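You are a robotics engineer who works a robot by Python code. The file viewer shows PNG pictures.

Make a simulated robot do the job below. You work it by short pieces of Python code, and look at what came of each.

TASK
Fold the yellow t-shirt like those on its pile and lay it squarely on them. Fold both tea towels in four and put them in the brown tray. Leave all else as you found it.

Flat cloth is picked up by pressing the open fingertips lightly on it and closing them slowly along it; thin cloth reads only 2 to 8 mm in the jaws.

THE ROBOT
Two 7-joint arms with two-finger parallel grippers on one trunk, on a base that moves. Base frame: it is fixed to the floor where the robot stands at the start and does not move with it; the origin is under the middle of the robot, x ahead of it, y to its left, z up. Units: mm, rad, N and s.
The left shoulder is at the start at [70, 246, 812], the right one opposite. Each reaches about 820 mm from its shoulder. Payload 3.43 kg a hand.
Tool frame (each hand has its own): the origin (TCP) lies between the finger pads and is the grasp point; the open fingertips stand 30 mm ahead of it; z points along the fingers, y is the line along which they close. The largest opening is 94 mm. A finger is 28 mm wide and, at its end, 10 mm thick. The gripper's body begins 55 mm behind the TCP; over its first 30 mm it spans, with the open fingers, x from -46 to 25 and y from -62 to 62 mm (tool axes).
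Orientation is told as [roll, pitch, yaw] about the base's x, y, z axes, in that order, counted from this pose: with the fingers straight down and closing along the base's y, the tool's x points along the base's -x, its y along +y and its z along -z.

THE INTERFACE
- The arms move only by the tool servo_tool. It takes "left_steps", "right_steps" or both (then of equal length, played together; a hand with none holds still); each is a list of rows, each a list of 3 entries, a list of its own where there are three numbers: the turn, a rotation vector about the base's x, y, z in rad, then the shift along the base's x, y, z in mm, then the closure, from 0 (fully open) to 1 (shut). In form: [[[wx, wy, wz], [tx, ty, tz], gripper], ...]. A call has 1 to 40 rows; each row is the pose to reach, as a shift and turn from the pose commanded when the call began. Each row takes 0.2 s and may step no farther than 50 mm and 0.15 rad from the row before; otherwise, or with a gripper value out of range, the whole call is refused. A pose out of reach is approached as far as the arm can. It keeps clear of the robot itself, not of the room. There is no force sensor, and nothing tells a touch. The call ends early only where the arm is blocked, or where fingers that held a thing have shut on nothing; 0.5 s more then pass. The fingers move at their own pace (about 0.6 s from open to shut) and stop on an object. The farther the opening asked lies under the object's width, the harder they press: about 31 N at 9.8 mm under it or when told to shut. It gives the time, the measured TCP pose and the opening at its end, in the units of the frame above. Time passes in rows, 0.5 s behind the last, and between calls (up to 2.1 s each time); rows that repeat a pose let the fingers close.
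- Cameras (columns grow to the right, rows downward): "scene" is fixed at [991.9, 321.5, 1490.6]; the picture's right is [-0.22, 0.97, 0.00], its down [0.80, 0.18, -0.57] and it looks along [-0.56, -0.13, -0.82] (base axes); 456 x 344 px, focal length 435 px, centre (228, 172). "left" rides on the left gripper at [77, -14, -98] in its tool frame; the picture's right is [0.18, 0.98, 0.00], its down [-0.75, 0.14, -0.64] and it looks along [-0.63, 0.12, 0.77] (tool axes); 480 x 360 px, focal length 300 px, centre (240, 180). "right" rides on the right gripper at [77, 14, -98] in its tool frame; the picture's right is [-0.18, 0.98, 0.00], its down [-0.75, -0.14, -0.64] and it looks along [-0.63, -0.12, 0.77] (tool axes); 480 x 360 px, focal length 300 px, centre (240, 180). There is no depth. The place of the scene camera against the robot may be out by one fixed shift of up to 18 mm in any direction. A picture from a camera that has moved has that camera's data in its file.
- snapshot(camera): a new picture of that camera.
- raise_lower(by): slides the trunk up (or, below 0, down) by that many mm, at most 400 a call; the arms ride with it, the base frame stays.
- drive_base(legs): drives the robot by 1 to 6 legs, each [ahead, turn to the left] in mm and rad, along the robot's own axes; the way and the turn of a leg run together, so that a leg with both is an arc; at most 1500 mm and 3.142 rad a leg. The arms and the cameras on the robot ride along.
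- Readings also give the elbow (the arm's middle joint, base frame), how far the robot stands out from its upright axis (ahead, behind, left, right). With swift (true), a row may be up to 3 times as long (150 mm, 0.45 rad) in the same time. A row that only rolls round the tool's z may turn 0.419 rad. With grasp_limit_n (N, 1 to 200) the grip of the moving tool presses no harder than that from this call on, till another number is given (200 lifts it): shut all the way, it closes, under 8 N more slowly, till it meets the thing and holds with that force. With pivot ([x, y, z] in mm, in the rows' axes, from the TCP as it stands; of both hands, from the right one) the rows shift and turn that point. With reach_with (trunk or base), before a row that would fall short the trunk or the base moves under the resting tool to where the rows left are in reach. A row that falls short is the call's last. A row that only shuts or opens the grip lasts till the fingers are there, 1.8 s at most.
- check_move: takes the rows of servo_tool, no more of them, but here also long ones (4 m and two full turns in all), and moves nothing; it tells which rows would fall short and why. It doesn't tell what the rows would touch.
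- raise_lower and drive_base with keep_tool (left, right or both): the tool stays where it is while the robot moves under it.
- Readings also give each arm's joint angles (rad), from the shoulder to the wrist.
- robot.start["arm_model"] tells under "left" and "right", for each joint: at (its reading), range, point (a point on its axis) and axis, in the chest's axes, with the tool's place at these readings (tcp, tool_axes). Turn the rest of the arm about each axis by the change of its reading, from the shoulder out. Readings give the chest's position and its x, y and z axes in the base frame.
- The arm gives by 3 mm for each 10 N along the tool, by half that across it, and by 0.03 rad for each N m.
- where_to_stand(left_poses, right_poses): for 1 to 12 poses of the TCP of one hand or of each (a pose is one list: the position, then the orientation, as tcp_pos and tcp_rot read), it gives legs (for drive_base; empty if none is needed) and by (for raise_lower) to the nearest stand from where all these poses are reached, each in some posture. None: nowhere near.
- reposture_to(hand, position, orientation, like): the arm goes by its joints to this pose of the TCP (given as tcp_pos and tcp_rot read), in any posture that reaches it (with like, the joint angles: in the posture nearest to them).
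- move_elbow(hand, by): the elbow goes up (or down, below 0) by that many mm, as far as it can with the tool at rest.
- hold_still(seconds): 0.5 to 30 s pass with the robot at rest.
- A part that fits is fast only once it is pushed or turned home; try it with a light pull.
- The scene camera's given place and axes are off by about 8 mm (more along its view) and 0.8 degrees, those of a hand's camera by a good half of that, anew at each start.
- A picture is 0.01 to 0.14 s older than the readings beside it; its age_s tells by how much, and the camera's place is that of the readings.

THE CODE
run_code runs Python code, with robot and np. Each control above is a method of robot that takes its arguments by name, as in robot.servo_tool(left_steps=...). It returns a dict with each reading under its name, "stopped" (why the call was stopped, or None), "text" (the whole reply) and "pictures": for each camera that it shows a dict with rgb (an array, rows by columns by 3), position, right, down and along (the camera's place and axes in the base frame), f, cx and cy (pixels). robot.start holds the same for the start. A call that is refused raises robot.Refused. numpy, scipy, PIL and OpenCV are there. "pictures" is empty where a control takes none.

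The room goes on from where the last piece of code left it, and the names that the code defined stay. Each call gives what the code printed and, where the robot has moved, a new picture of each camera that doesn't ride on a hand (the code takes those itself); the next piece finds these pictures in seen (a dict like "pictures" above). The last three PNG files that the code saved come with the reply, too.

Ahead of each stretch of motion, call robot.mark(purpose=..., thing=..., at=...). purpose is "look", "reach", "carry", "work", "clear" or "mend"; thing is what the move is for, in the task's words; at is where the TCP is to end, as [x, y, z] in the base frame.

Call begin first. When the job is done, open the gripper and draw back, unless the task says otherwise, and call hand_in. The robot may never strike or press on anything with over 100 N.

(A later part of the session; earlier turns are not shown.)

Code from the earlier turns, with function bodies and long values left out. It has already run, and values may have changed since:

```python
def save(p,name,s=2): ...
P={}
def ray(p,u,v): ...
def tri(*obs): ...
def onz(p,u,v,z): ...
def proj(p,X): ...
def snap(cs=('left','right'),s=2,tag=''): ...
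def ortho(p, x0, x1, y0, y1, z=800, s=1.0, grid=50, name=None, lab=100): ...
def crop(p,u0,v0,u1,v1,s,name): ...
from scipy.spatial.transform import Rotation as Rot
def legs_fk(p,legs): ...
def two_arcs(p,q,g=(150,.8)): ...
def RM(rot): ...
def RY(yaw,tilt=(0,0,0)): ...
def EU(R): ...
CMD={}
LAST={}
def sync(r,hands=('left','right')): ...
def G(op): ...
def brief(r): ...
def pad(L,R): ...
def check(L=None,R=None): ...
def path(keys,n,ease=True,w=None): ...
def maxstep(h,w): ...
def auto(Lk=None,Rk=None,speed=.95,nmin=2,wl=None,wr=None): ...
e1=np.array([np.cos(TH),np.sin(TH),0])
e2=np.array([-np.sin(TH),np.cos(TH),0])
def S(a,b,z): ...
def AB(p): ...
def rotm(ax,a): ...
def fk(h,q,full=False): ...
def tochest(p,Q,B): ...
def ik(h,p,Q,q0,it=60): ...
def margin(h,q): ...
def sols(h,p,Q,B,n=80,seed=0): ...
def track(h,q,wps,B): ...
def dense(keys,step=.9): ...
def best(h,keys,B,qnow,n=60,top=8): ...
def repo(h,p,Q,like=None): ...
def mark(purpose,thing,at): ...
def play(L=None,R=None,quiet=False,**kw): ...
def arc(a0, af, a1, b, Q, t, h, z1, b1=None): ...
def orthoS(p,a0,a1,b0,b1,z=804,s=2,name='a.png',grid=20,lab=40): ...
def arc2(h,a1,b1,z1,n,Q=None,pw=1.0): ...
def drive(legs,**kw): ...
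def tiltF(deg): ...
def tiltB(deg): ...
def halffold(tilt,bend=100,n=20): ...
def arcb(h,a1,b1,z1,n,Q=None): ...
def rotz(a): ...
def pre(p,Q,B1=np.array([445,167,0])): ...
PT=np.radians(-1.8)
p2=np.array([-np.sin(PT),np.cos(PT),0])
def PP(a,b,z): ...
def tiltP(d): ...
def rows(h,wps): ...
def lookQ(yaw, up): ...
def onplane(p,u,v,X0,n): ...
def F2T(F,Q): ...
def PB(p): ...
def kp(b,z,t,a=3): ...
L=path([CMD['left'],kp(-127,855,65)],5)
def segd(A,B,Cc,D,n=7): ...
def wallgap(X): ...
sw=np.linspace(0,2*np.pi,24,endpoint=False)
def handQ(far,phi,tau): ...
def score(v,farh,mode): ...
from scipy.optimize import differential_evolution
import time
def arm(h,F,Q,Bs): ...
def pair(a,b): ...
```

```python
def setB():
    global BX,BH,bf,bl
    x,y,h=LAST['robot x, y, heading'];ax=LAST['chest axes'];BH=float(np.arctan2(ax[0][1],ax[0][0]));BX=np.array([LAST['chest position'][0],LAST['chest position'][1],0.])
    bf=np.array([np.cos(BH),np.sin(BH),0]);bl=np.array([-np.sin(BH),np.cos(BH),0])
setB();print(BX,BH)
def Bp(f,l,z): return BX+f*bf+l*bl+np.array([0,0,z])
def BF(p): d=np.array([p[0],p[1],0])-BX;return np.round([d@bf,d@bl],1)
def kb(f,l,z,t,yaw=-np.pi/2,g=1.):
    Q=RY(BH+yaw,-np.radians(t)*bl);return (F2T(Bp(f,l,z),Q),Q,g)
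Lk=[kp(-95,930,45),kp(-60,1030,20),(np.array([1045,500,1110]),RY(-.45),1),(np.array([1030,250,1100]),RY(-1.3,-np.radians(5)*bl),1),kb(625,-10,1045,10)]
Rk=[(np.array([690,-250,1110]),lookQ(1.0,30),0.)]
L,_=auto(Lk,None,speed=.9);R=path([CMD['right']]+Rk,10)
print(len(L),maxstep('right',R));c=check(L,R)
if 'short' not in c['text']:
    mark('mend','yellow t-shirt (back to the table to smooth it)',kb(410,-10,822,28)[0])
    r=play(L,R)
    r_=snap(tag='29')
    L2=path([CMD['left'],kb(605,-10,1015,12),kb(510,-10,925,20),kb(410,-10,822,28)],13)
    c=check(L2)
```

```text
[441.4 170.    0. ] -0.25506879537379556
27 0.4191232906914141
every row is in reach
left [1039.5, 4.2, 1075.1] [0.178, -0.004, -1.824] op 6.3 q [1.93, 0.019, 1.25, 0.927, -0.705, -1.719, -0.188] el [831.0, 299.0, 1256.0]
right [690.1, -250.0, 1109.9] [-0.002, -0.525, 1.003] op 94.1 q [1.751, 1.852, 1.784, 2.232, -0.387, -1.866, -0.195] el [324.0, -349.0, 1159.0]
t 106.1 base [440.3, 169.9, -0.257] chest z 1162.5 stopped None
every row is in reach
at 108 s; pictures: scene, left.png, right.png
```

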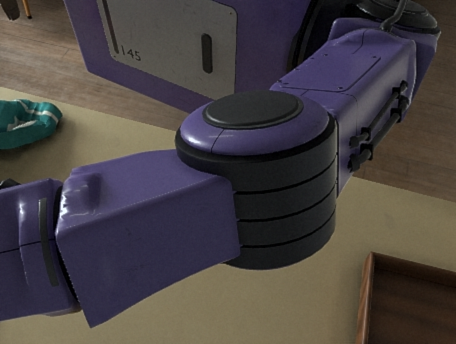

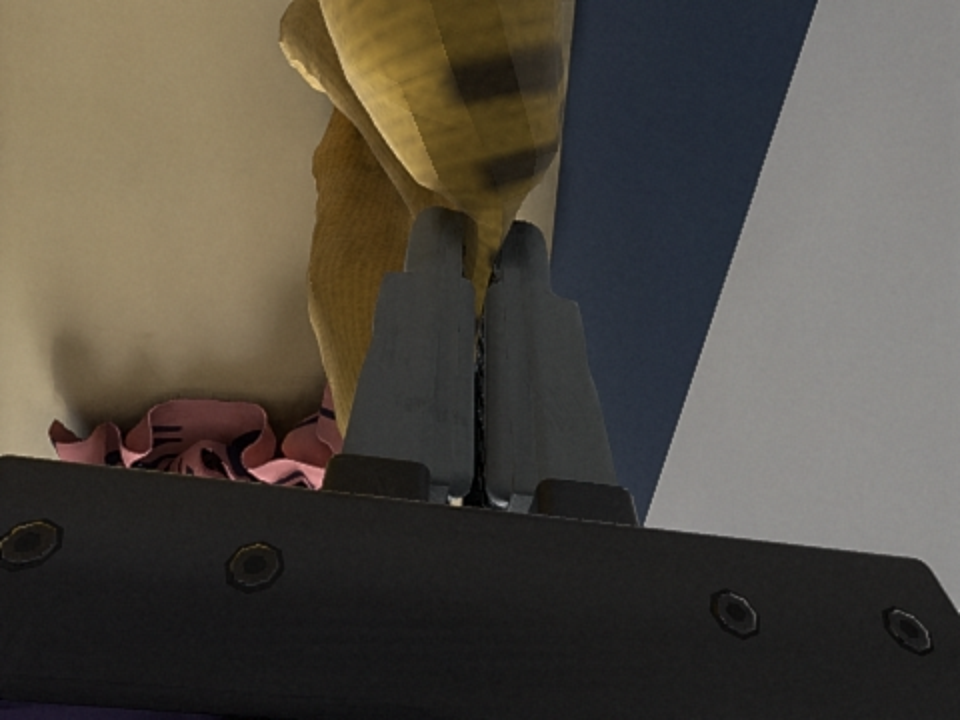

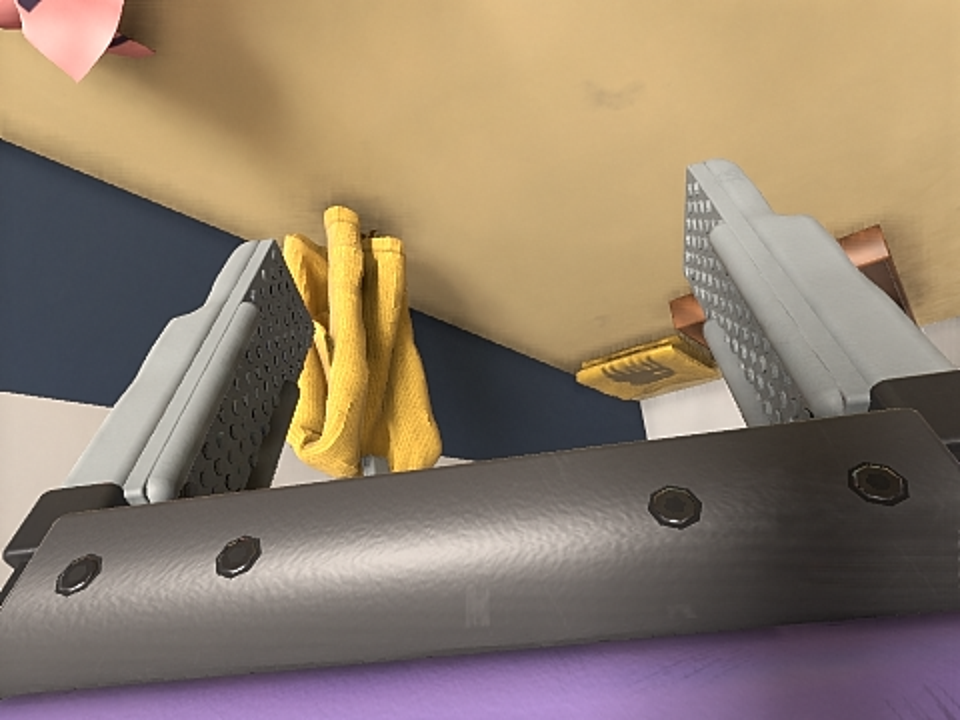

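```python
L2=path([CMD['left'],kb(605,-10,1015,12),kb(510,-10,925,20),kb(410,-10,824,28)],13)
mark('mend','yellow t-shirt (back to the table to smooth it)',L2[-1][0]-250*bf)
r=play(L2)
r=drive([[-250,0]]);setB()
r_=snap(('scene','left','right'),tag='30')
```

```text
left [823.2, 60.6, 851.1] [0.49, 0.005, -1.831] op 6.3 q [1.927, 0.038, 0.88, 2.047, -1.726, -1.229, 0.955] el [838.0, 309.0, 1245.0]
right [690.0, -249.9, 1109.9] [-0.002, -0.525, 1.003] op 94.1 q [1.751, 1.852, 1.785, 2.231, -0.384, -1.869, -0.194] el [324.0, -350.0, 1159.0]
t 111.1 base [440.3, 169.9, -0.257] chest z 1161.8 stopped None
left [580.1, 125.3, 850.3] [0.485, -0.004, -1.827] op 6.3 q [1.927, 0.045, 0.88, 2.051, -1.731, -1.22, 0.953] el [593.0, 376.0, 1245.0]
right [448.5, -186.0, 1109.2] [0.0, -0.525, 1.005] op 94.1 q [1.751, 1.852, 1.785, 2.231, -0.386, -1.869, -0.194] el [81.0, -286.0, 1159.0]
t 113.3 base [194.5, 233.0, -0.25] chest z 1161.8 stopped None
at 114 s; pictures: scene, scene.png, left.png, right.png
```

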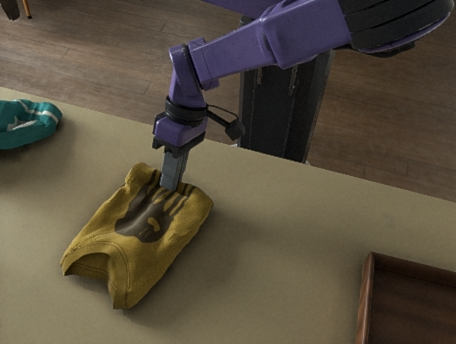

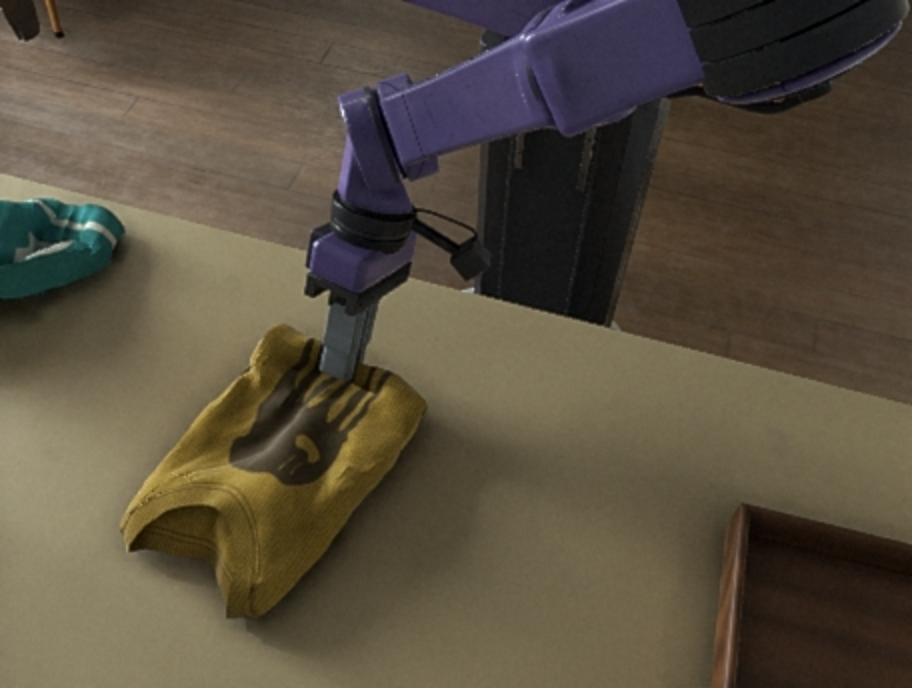

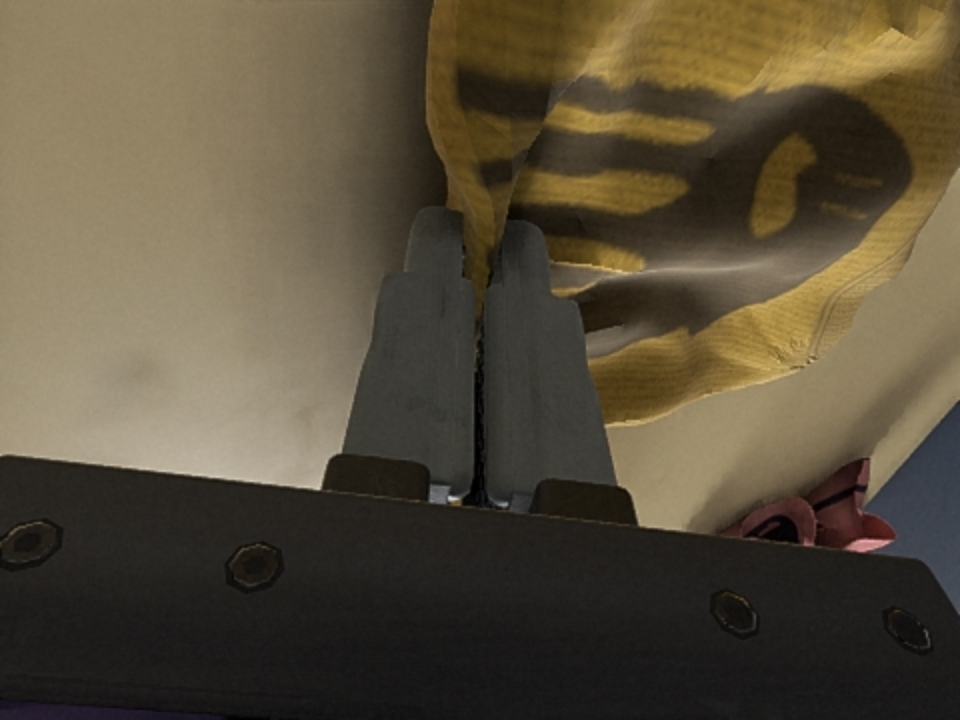

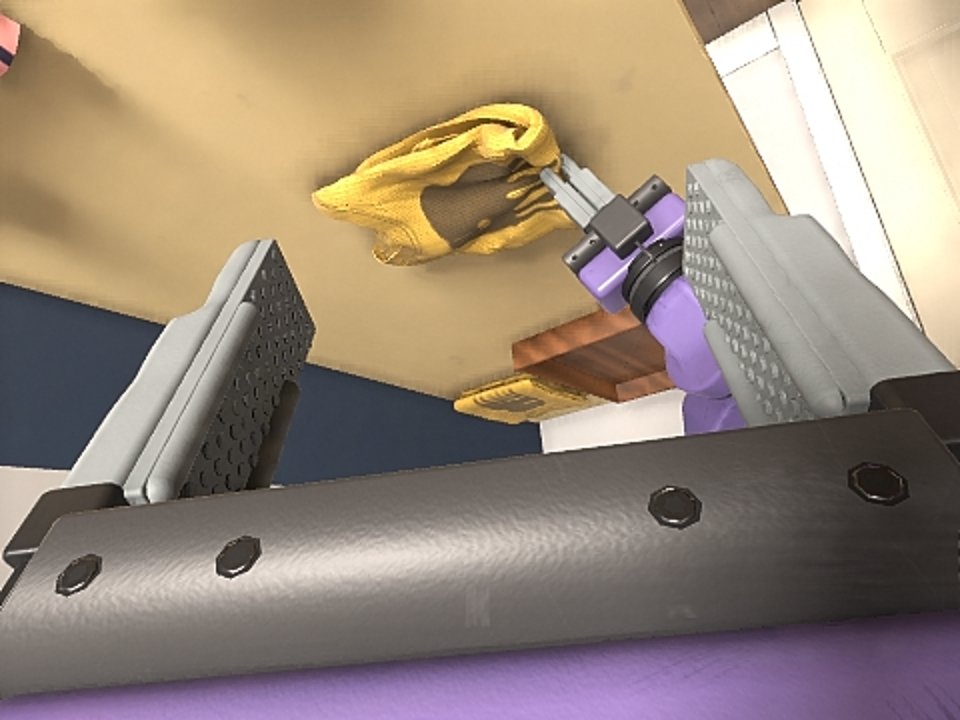

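```python
p,Q,_=CMD['left'];print(BF(p),BH)
def pickQ(h,phi,tau=0,yaw0=None):
    y0=BH if yaw0 is None else yaw0
    f=np.array([np.cos(y0),np.sin(y0),0]);l=np.array([-np.sin(y0),np.cos(y0),0])
    # phi: fingers point to the right (wrist to the left); tau: fingers point ahead
    return Rot.from_rotvec(-np.radians(tau)*l).as_matrix()@Rot.from_rotvec(-np.radians(phi)*f).as_matrix()@RY(y0+(-np.pi/2 if h=='left' else np.pi/2))
QLp=pickQ('left',34,4);QRp=pickQ('right',26,4);print(QLp[:,2],QRp[:,2])
L=[(p+[0,0,-2],Q,G(22)),(p+[0,0,-2],Q,G(30)),(p-15*Q[:,2],Q,G(34))]
L+=path([L[-1],(p-55*Q[:,2]+10*bl,Q,G(50)),(F2T(Bp(395,65,900),QLp),QLp,G(56))],13)
R=path([CMD['right'],(np.array([500,-70,1020]),lookQ(1.2,10),G(30)),(F2T(Bp(395,-75,900),QRp),QRp,G(56))],16,w=[1,1.3])
print(maxstep('left',L),maxstep('right',R));c=check(L,R)
if 'short' not in c['text']:
    mark('mend','yellow t-shirt (take the fold with both hands)',L[-1][0])
    r=play(L,R)
    r_=snap(('scene','left','right'),tag='31')
```

```text
[396.4  -9.1] -0.25196392388442435
[-0.08340563 -0.55595377 -0.82701808] [-0.04857168 -0.44016012 -0.89660463]
0.5274551130698636 0.5751158165948389
every row is in reach
left [597.6, 214.2, 925.3] [0.091, -0.593, -1.871] op 56.3 q [1.941, 0.951, 0.922, 2.244, -1.211, -0.691, -0.33] el [556.0, 624.0, 1213.0]
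right [561.3, 75.7, 927.3] [-0.077, 0.45, 1.283] op 56.1 q [1.71, 0.283, 1.265, 1.89, -0.836, -2.147, 0.775] el [465.0, -145.0, 1194.0]
t 118.5 base [194.3, 233.0, -0.252] chest z 1162.4 stopped None
at 118 s; pictures: scene, scene.png, left.png, right.png
```

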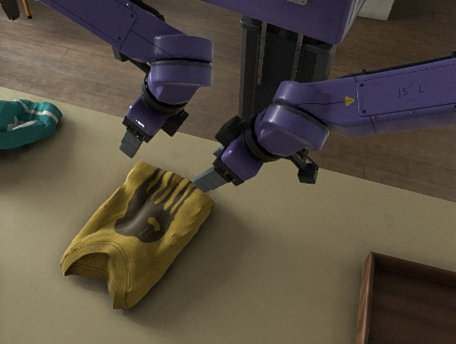

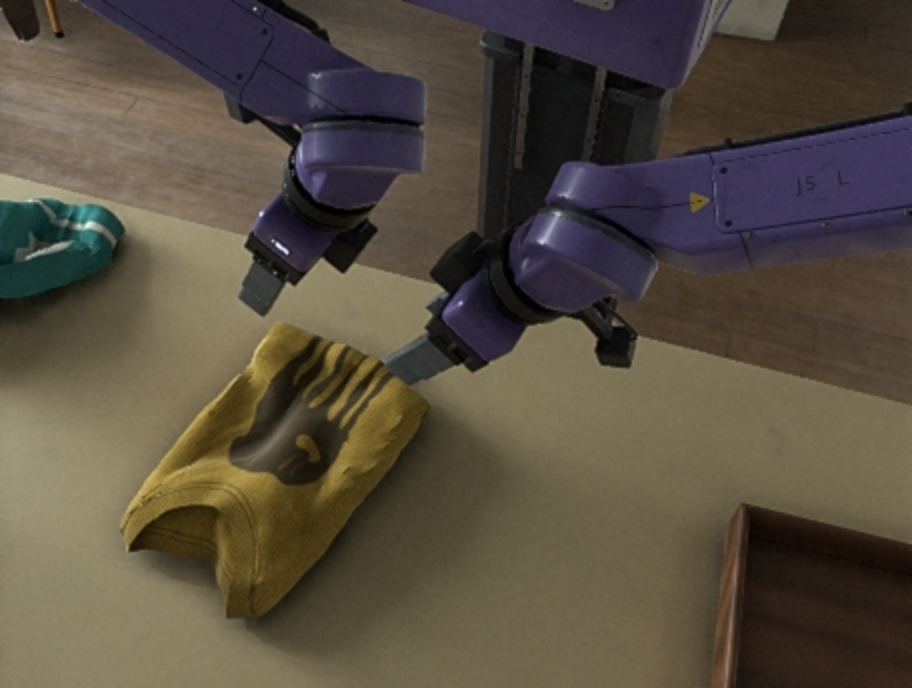

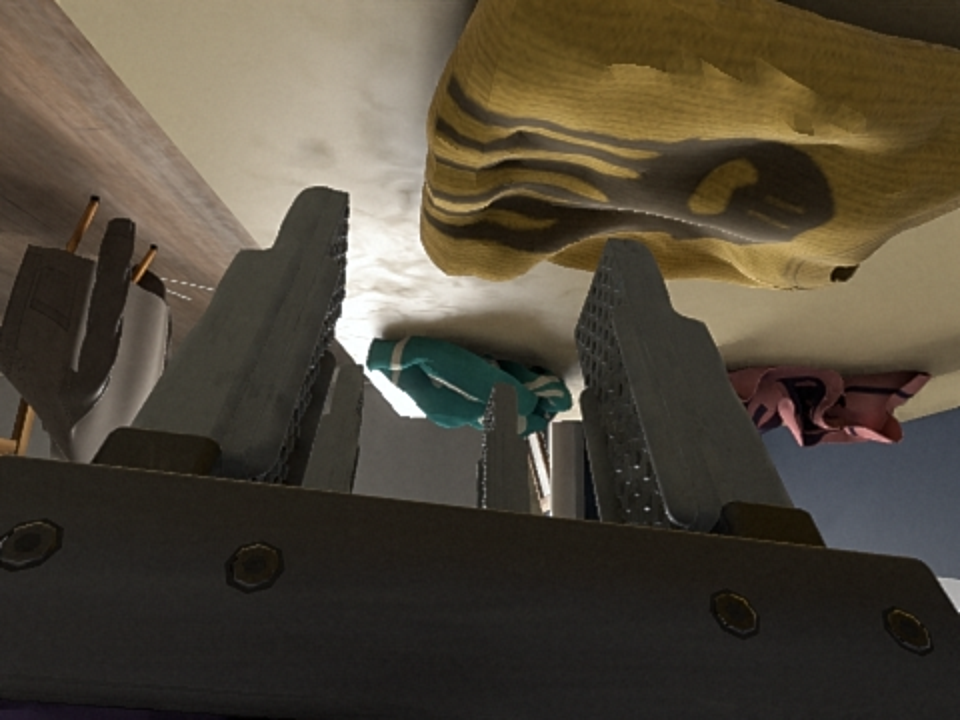

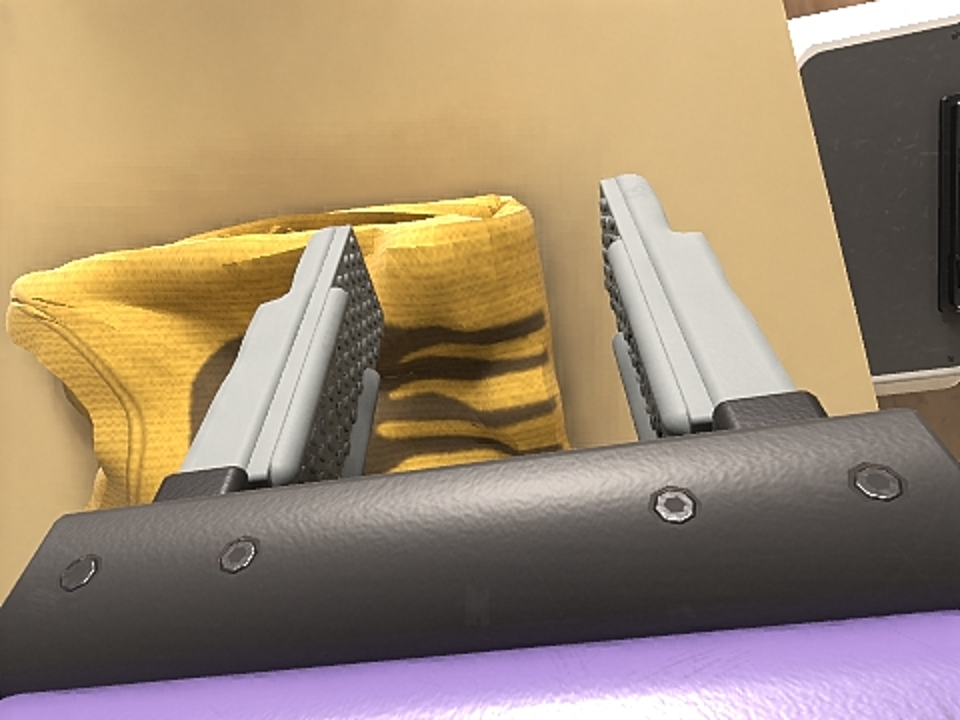

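```python
s31,l31,r31=P['scene31'],P['left31'],P['right31']
def rep(n,x): print(n,np.round(x),BF(x))
x,e=tri((s31,277/2,325/2),(r31,524/2,207/2),(l31,447/2,272/2));rep('right corner',x);print(e)
x,e=tri((s31,322/2,338/2),(r31,544/2,318/2),(l31,424/2,212/2));rep('stripe1',x);print(e)
x,e=tri((s31,385/2,366/2),(l31,452/2,78/2));rep('stripe6',x);print(e)
for z in (815,825):
    rep('left corner',onz(s31,429/2,404/2,z));rep('right corner',onz(s31,277/2,325/2,z));rep('rc',onz(r31,524/2,207/2,z));rep('nose',onz(r31,568/2,445/2,z));rep('lnose',onz(l31,479/2,0,z))
x,e=tri((s31,308/2,447/2),(l31,728/2,182/2));rep('spot',x)
def orthoB(p,f0,f1,l0,l1,z=804,s=2,name='a.png',grid=20,lab=40):
    Rm=np.array([bf,bl,[0,0,1]]);q=dict(p)
    q['position']=Rm@(p['position']-BX)
    for k in('right','down','along'):q[k]=Rm@p[k]
    return ortho(q,f0,f1,l0,l1,z,s,grid,name,lab)
orthoB(s31,340,700,-160,160,z=825,s=2.5);
```

```text
right corner [556.  50. 832.] [392.  -88.5]
[1.7, 7.5, 6.1]
stripe1 [558.  92. 824.] [383.1 -46.8]
[0.4, 0.8, 0.5]
stripe6 [575. 159. 814.] [383.   22.3]
[6.0, 6.0]
left corner [600. 206. 815.] [395.4  74.3]
right corner [547.  42. 815.] [384.7 -98. ]
rc [550.  51. 815.] [385.9 -88.2]
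nose [571. 146. 815.] [382.3   8.8]
lnose [593. 196. 815.] [390.8  63. ]
left corner [606. 208. 825.] [400.6  77.3]
right corner [553.  46. 825.] [390.  -92.4]
rc [549.  51. 825.] [385.1 -88.2]
nose [569. 142. 825.] [381.7   4.6]
lnose [594. 206. 825.] [389.6  72.4]
spot [679. 122. 834.] [493.   12.5]
at 118 s; pictures: a.png
```

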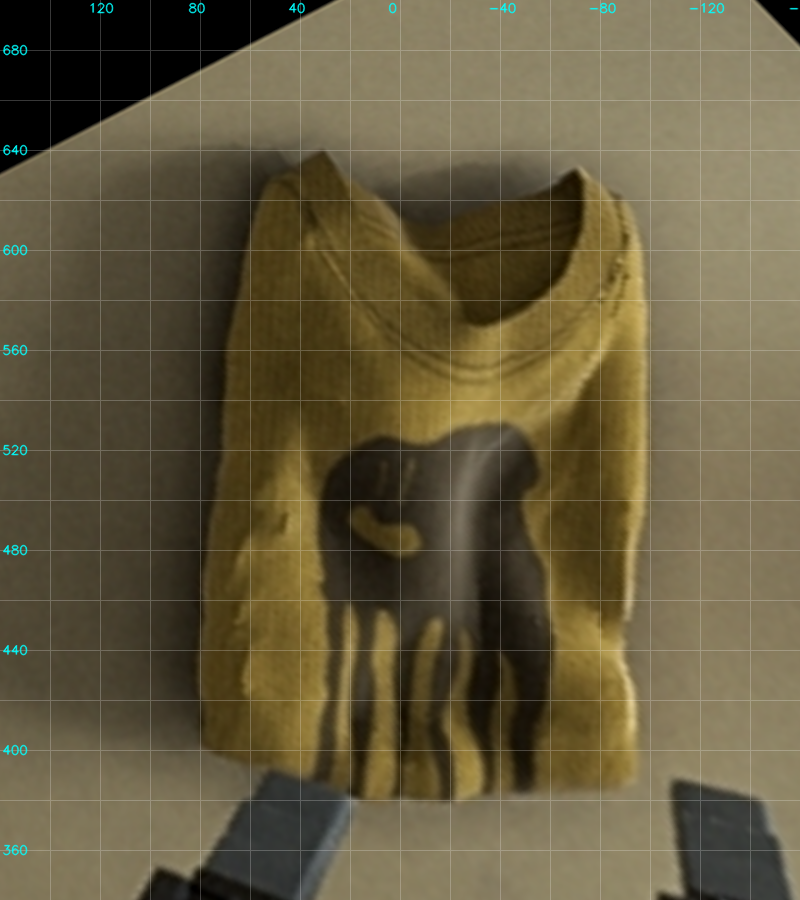

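```python
def kf(f,l,z,Q,g): return (F2T(Bp(f,l,z),Q),Q,g)
L=path([CMD['left'],kf(405,50,845,QLp,G(56)),kf(407,50,810.5,QLp,G(56))],9,w=[1,1.2])
R=path([CMD['right'],kf(400,-72,845,QRp,G(56)),kf(402,-72,808.5,QRp,G(56))],9,w=[1,1.2])
c=check(L,R)
if 'short' not in c['text']:
    mark('reach','yellow t-shirt (both ends of the fold)',L[-1][0])
    r=play(L,R);print(L[-1][0],R[-1][0])
    r_=snap(('left','right'),tag='32')
```

```text
every row is in reach
left [604.6, 196.6, 837.2] [0.098, -0.595, -1.876] op 56.3 q [1.735, 0.78, 0.866, 2.072, -1.436, -0.478, -0.332] el [587.0, 581.0, 1179.0]
right [569.1, 77.3, 839.1] [-0.086, 0.45, 1.279] op 55.9 q [1.485, 0.241, 1.222, 1.761, -1.105, -2.066, 0.717] el [469.0, -135.0, 1127.0]
t 120.8 base [194.3, 233.0, -0.252] chest z 1161.4 stopped None
[607.61632751 196.53216184 835.31054236] [571.31381074  76.15707412 835.39813888]
at 122 s; pictures: scene, left.png, right.png
```

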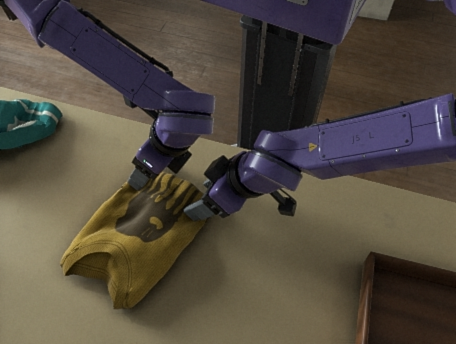

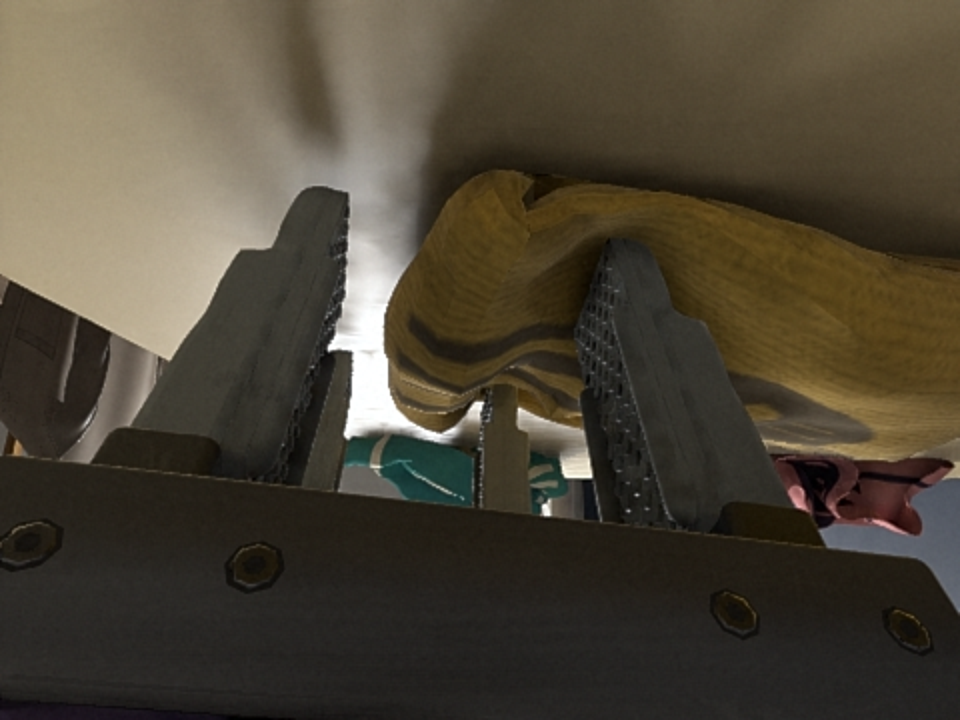

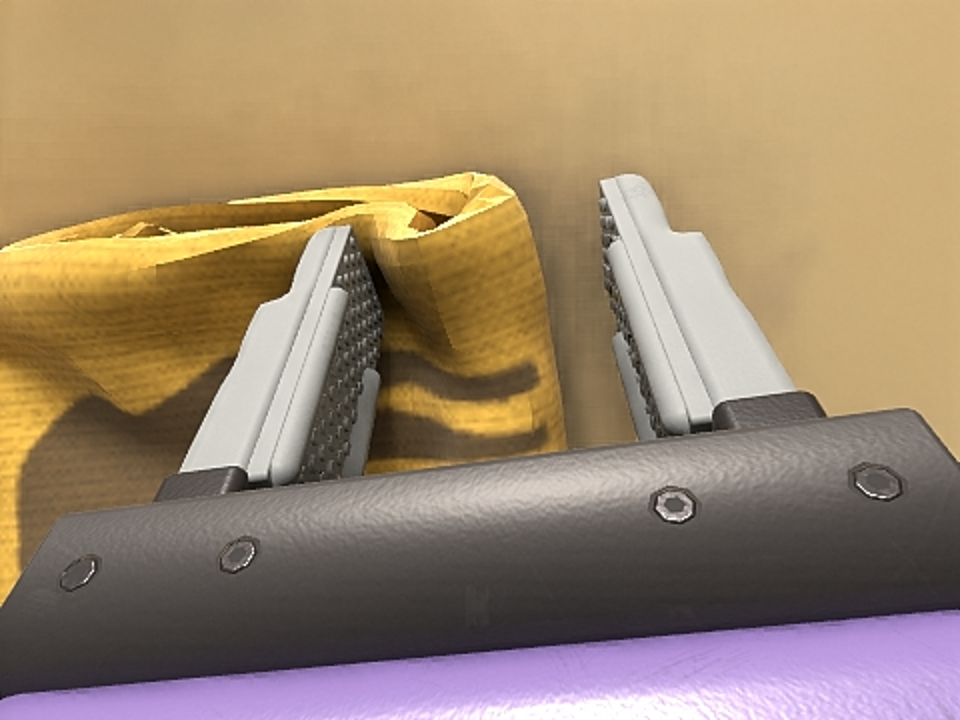

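```python
ops=[50,44,38,32,26,19,0,0]
mark('mend','yellow t-shirt (hang it from both hands)',Bp(500,50,1100))
L=[kf(407+22*min(1,(56-o)/44),50,810,QLp,G(o)) for o in ops]
R=[kf(402+22*min(1,(56-o)/44),-72,809.5,QRp,G(o)) for o in ops]
r=play(L,R)
if r['left_opening']>3 and r['right_opening']>3:
    QL0=pickQ('left',34,0);QR0=pickQ('right',26,0)
    L=path([CMD['left'],kf(438,53,860,QL0,1),kf(470,56,960,QL0,1),kf(500,57,1070,QL0,1)],14)
    R=path([CMD['right'],kf(435,-75,860,QR0,1),kf(470,-78,960,QR0,1),kf(500,-79,1070,QR0,1)],14)
    c=check(L,R)
    if 'short' not in c['text']: r=play(L,R)
r_=snap(('scene','left','right'),tag='33')
```

```text
left [624.7, 191.5, 838.7] [0.093, -0.593, -1.88] op 8.0 q [1.709, 0.764, 0.911, 1.993, -1.292, -0.517, -0.461] el [590.0, 576.0, 1175.0]
right [588.8, 73.0, 840.3] [-0.079, 0.454, 1.286] op 8.4 q [1.468, 0.234, 1.248, 1.684, -1.107, -2.086, 0.654] el [469.0, -132.1, 1123.0]
t 124.1 base [194.3, 233.0, -0.252] chest z 1161.6 stopped None
every row is in reach
left [698.8, 179.6, 1095.3] [0.005, -0.597, -1.826] op 7.8 q [2.082, 0.77, 1.204, 1.765, -0.476, -1.232, -0.435] el [568.0, 580.0, 1263.0]
right [664.0, 45.7, 1098.5] [-0.002, 0.45, 1.323] op 7.8 q [2.016, 0.199, 1.323, 1.408, -0.361, -2.457, 0.487] el [451.0, -116.0, 1280.0]
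t 127.7 base [194.3, 233.0, -0.252] chest z 1161.4 stopped None
at 130 s; pictures: scene, scene.png, left.png, right.png
```

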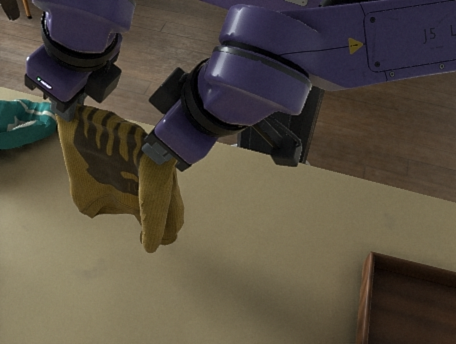

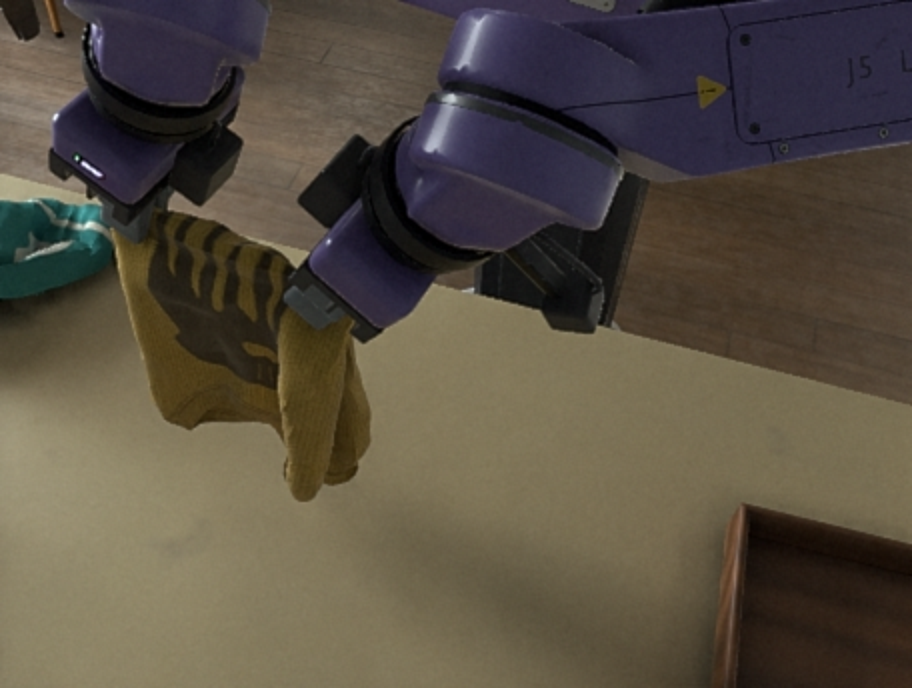

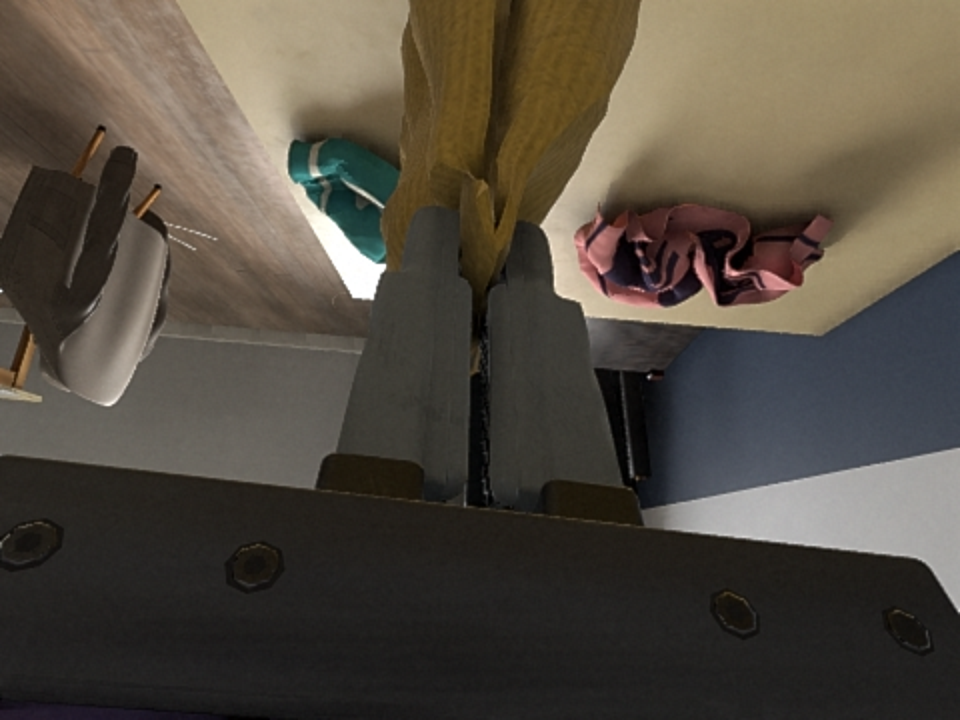

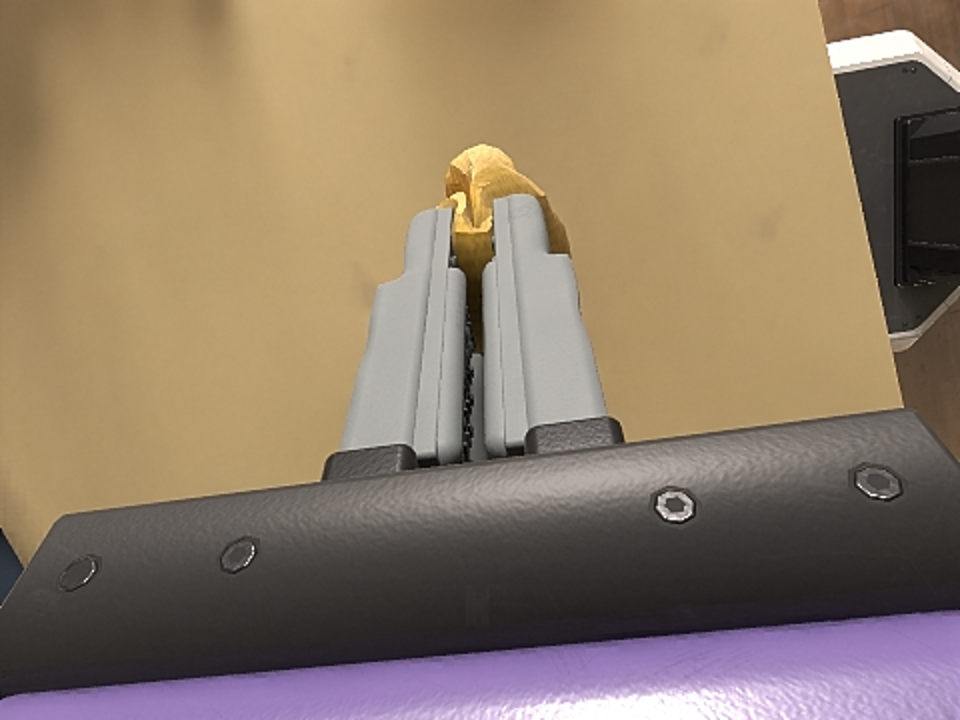

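```python
crop(P['scene33'],40,90,210,260,6,'c.png')
for f in (480,500,530,560):
  print(f,[(n,np.r_[BF(x),x[2].round()]) for n,u,v in [('botR',188,428),('ridge',303,498),('back',357,470),('bulge',370,430)] for x in [onplane(P['scene33'],u/2,v/2,Bp(f,0,0),bf)]])
```

```text
480 [('botR', array([ 480. , -164.2,  710. ])), ('ridge', array([480. , -29.9, 675. ])), ('back', array([480. ,  48.8, 809. ])), ('bulge', array([480. ,  70.1, 897. ]))]
500 [('botR', array([ 500. , -130.6,  769. ])), ('ridge', array([500. ,  -6.4, 737. ])), ('back', array([500. ,  66.4, 861. ])), ('bulge', array([500. ,  86.2, 942. ]))]
530 [('botR', array([530. , -80.1, 857. ])), ('ridge', array([530.,  29., 828.])), ('back', array([530. ,  92.9, 937. ])), ('bulge', array([ 530. ,  110.2, 1009. ]))]
560 [('botR', array([560. , -29.7, 945. ])), ('ridge', array([560. ,  64.3, 920. ])), ('back', array([ 560. ,  119.3, 1014. ])), ('bulge', array([ 560. ,  134.3, 1076. ]))]
at 130 s; pictures: c.png
```

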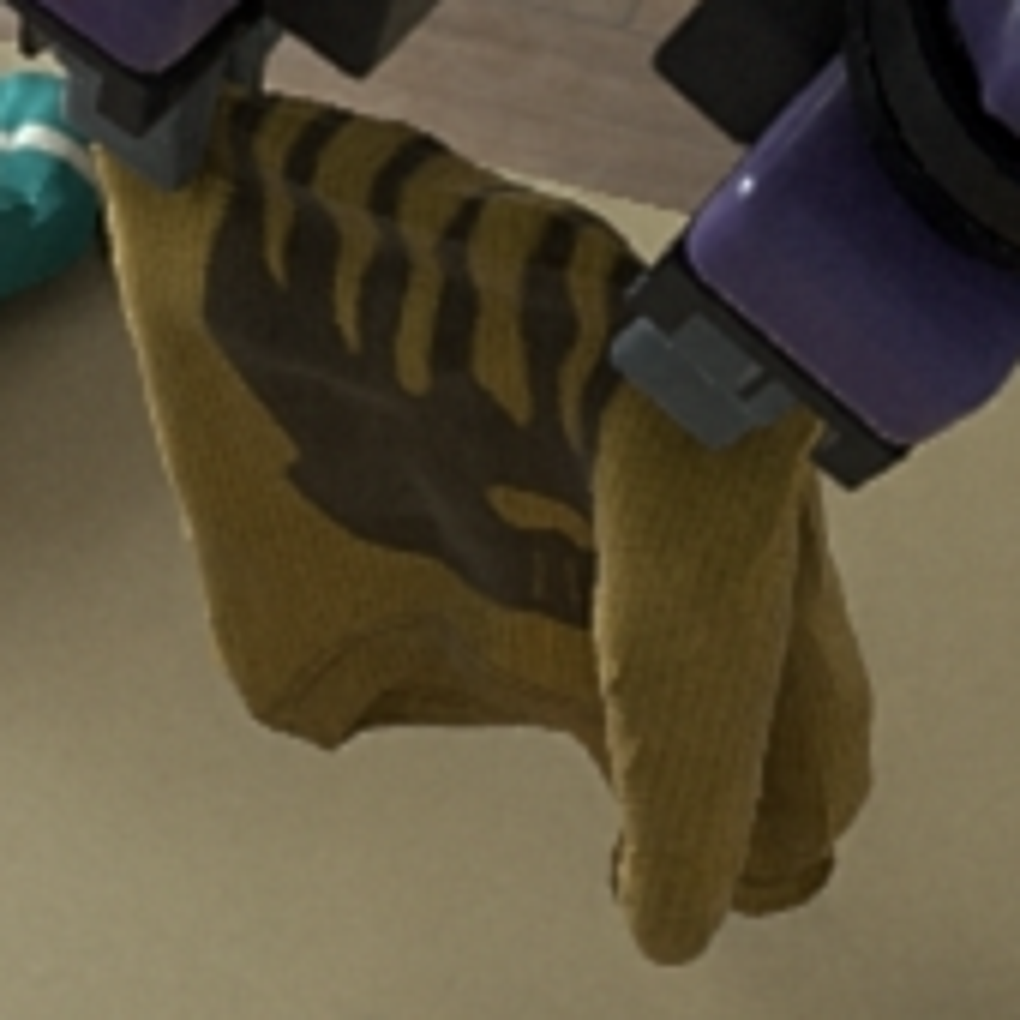

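```python
def two(f,z,tau,ll=57,lr=-79,g=1.):
    return kf(f,ll,z,pickQ('left',34,tau),g),kf(f,lr,z,pickQ('right',26,tau),g)
ks=[two(400,1062,0),two(345,1040,0),two(370,1005,-3),two(470,915,-12),two(585,826,-25)]
L=path([CMD['left']]+[k[0] for k in ks],22);R=path([CMD['right']]+[k[1] for k in ks],22)
print(maxstep('left',L));c=check(L,R)
if 'short' not in c['text']:
    mark('mend','yellow t-shirt (lay it down to reopen it)',L[-1][0])
    r=play(L,R)
    r_=snap(('scene','left','right'),tag='34')
```

```text
0.6040662666260961
right hand would fall short: row 20, 21, 22 (row 20: the arm is stretched; short by 12.0 mm and 0.017 rad; no clear posture reaches the last pose from here; it does with the base 100.0 mm ahead and 0.0 to the left and the trunk moved by -150.0; it does with the tool turned by [-0.017, -0.489, 0.209] rad about the base axes; with reach_with the robot looks for a place from which the rows are in reach)
at 130 s; pictures: scene
```

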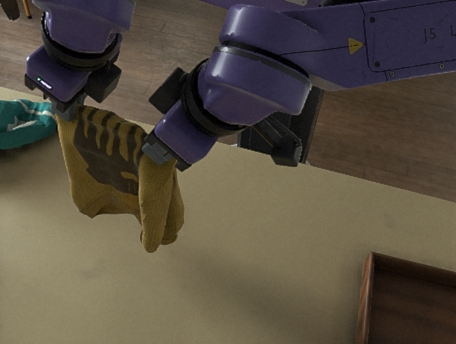

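```python
o=dict(ll=32,lr=-104)
ks=[two(400,1062,0,ll=40,lr=-96),two(340,1040,0,**o),two(365,1005,-2,**o),two(462,915,-5,**o),two(572,826,-10,**o)]
L=path([CMD['left']]+[k[0] for k in ks],22);R=path([CMD['right']]+[k[1] for k in ks],22)
c=check(L,R)
if 'short' not in c['text']:
    mark('mend','yellow t-shirt (lay it down to reopen it)',L[-1][0])
    r=play(L,R)
    r_=snap(('scene','left','right'),tag='34')
```

```text
every row is in reach
left [765.9, 136.4, 851.4] [-0.204, -0.586, -1.709] op 7.6 q [1.491, 0.396, 1.204, 1.107, -0.469, -1.168, -0.819] el [614.0, 469.0, 1130.0]
right [732.3, 2.5, 854.5] [0.197, 0.445, 1.403] op 7.8 q [1.395, -0.023, 1.379, 0.73, -0.991, -2.183, -0.07] el [486.0, -58.0, 1107.0]
t 135.1 base [194.3, 233.0, -0.252] chest z 1162.6 stopped None
at 135 s; pictures: scene, scene.png, left.png, right.png
```

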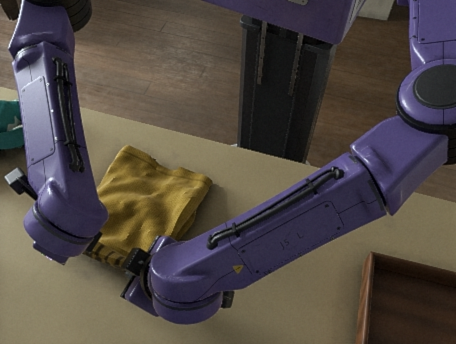

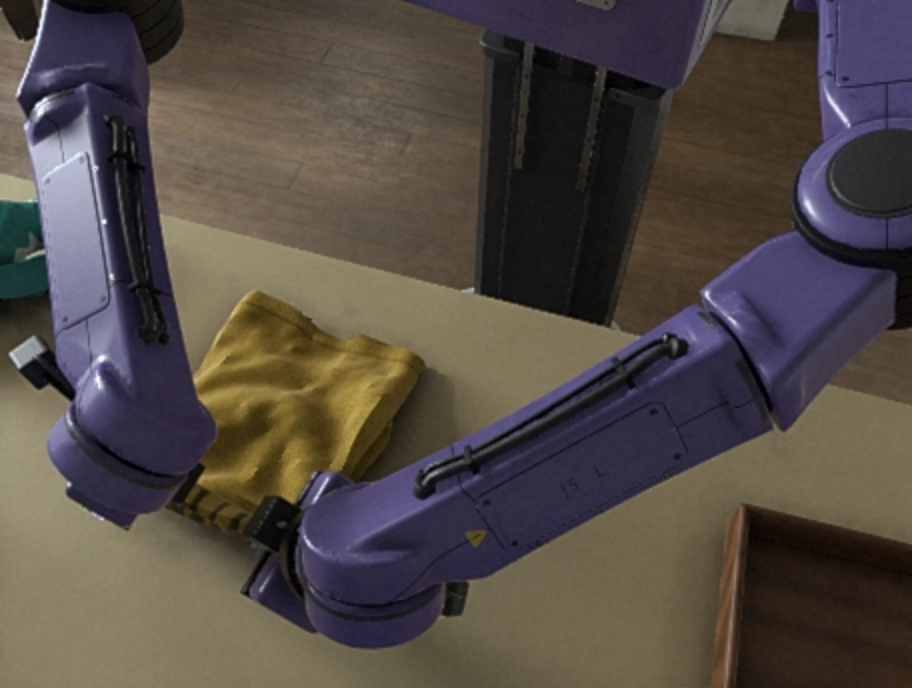

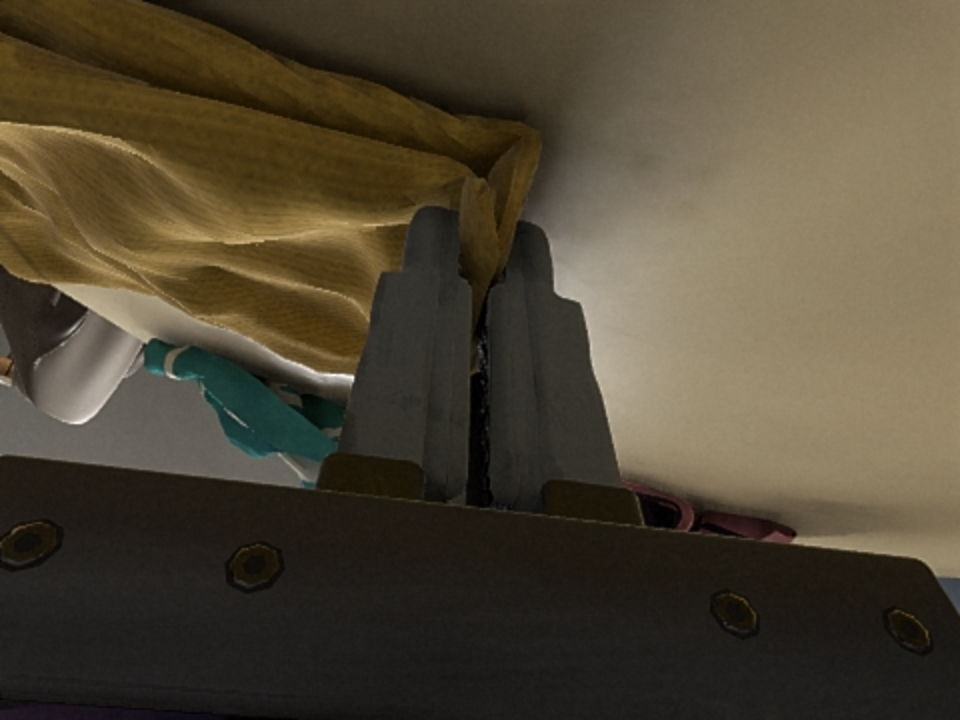

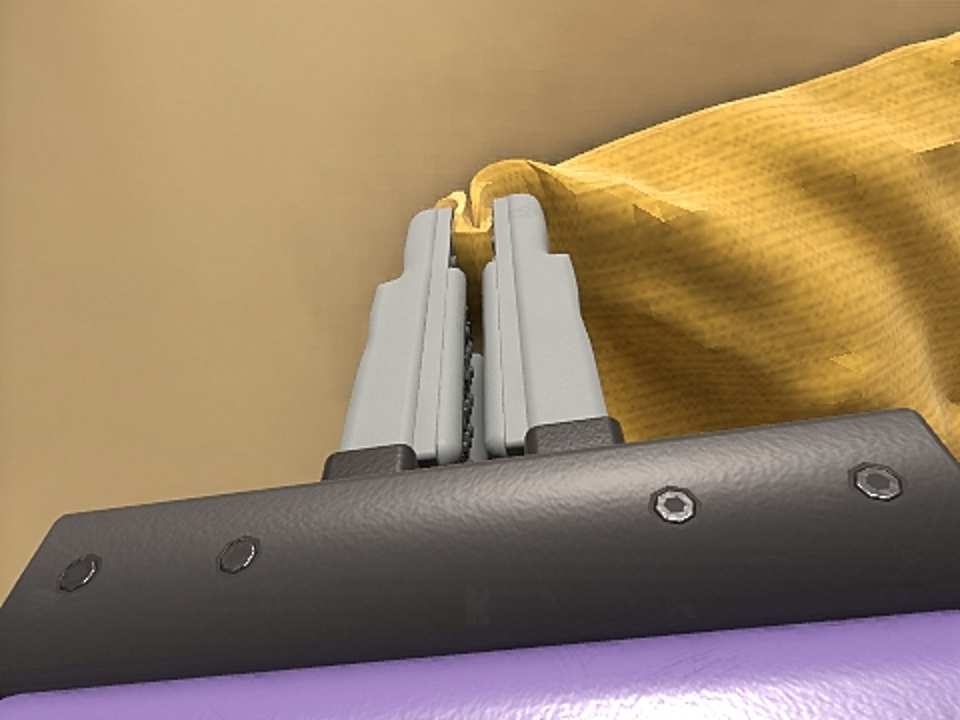

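```python
orthoB(P['scene34'],280,660,-200,160,z=825,s=2.4,name='a.png')
QLb=pickQ('left',0,0);QRb=pickQ('right',0,0)
L=[kf(573,32,825,pickQ('left',34,-10),G(20)),kf(576,32,826,pickQ('left',34,-10),G(30)),kf(580,36,842,pickQ('left',34,-8),G(34))]
R=[kf(573,-104,825,pickQ('right',26,-10),G(20)),kf(576,-104,826,pickQ('right',26,-10),G(30)),kf(580,-102,842,pickQ('right',26,-8),G(34))]
L+=path([L[-1],kf(550,50,890,pickQ('left',26,-4),G(40)),kf(370,70,900,QLb,G(46))],9)
R+=path([R[-1],kf(550,-110,890,pickQ('right',20,-4),G(40)),kf(370,-140,900,QRb,G(46))],9)
print(maxstep('left',L));c=check(L,R)
if 'short' not in c['text']:
    mark('mend','yellow t-shirt (hem corners)',L[-1][0])
    r=play(L,R)
    r_=snap(('scene','left','right'),tag='35')
    orthoB(P['scene35'],280,660,-200,160,z=825,s=2.4,name='a.png')
```

```text
0.6610604832551863
every row is in reach
left [572.0, 208.8, 930.5] [0.003, 0.0, -1.824] op 46.8 q [2.199, 0.408, 0.871, 2.157, -0.949, -1.108, 0.168] el [575.0, 488.0, 1308.0]
right [519.8, 5.8, 930.7] [-0.004, -0.003, 1.319] op 44.7 q [1.466, 0.927, 1.539, 2.271, -1.117, -1.838, 0.358] el [340.0, -278.0, 1141.0]
t 138.3 base [194.3, 233.0, -0.252] chest z 1162.2 stopped None
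at 138 s; pictures: scene, left.png, right.png, a.png
```

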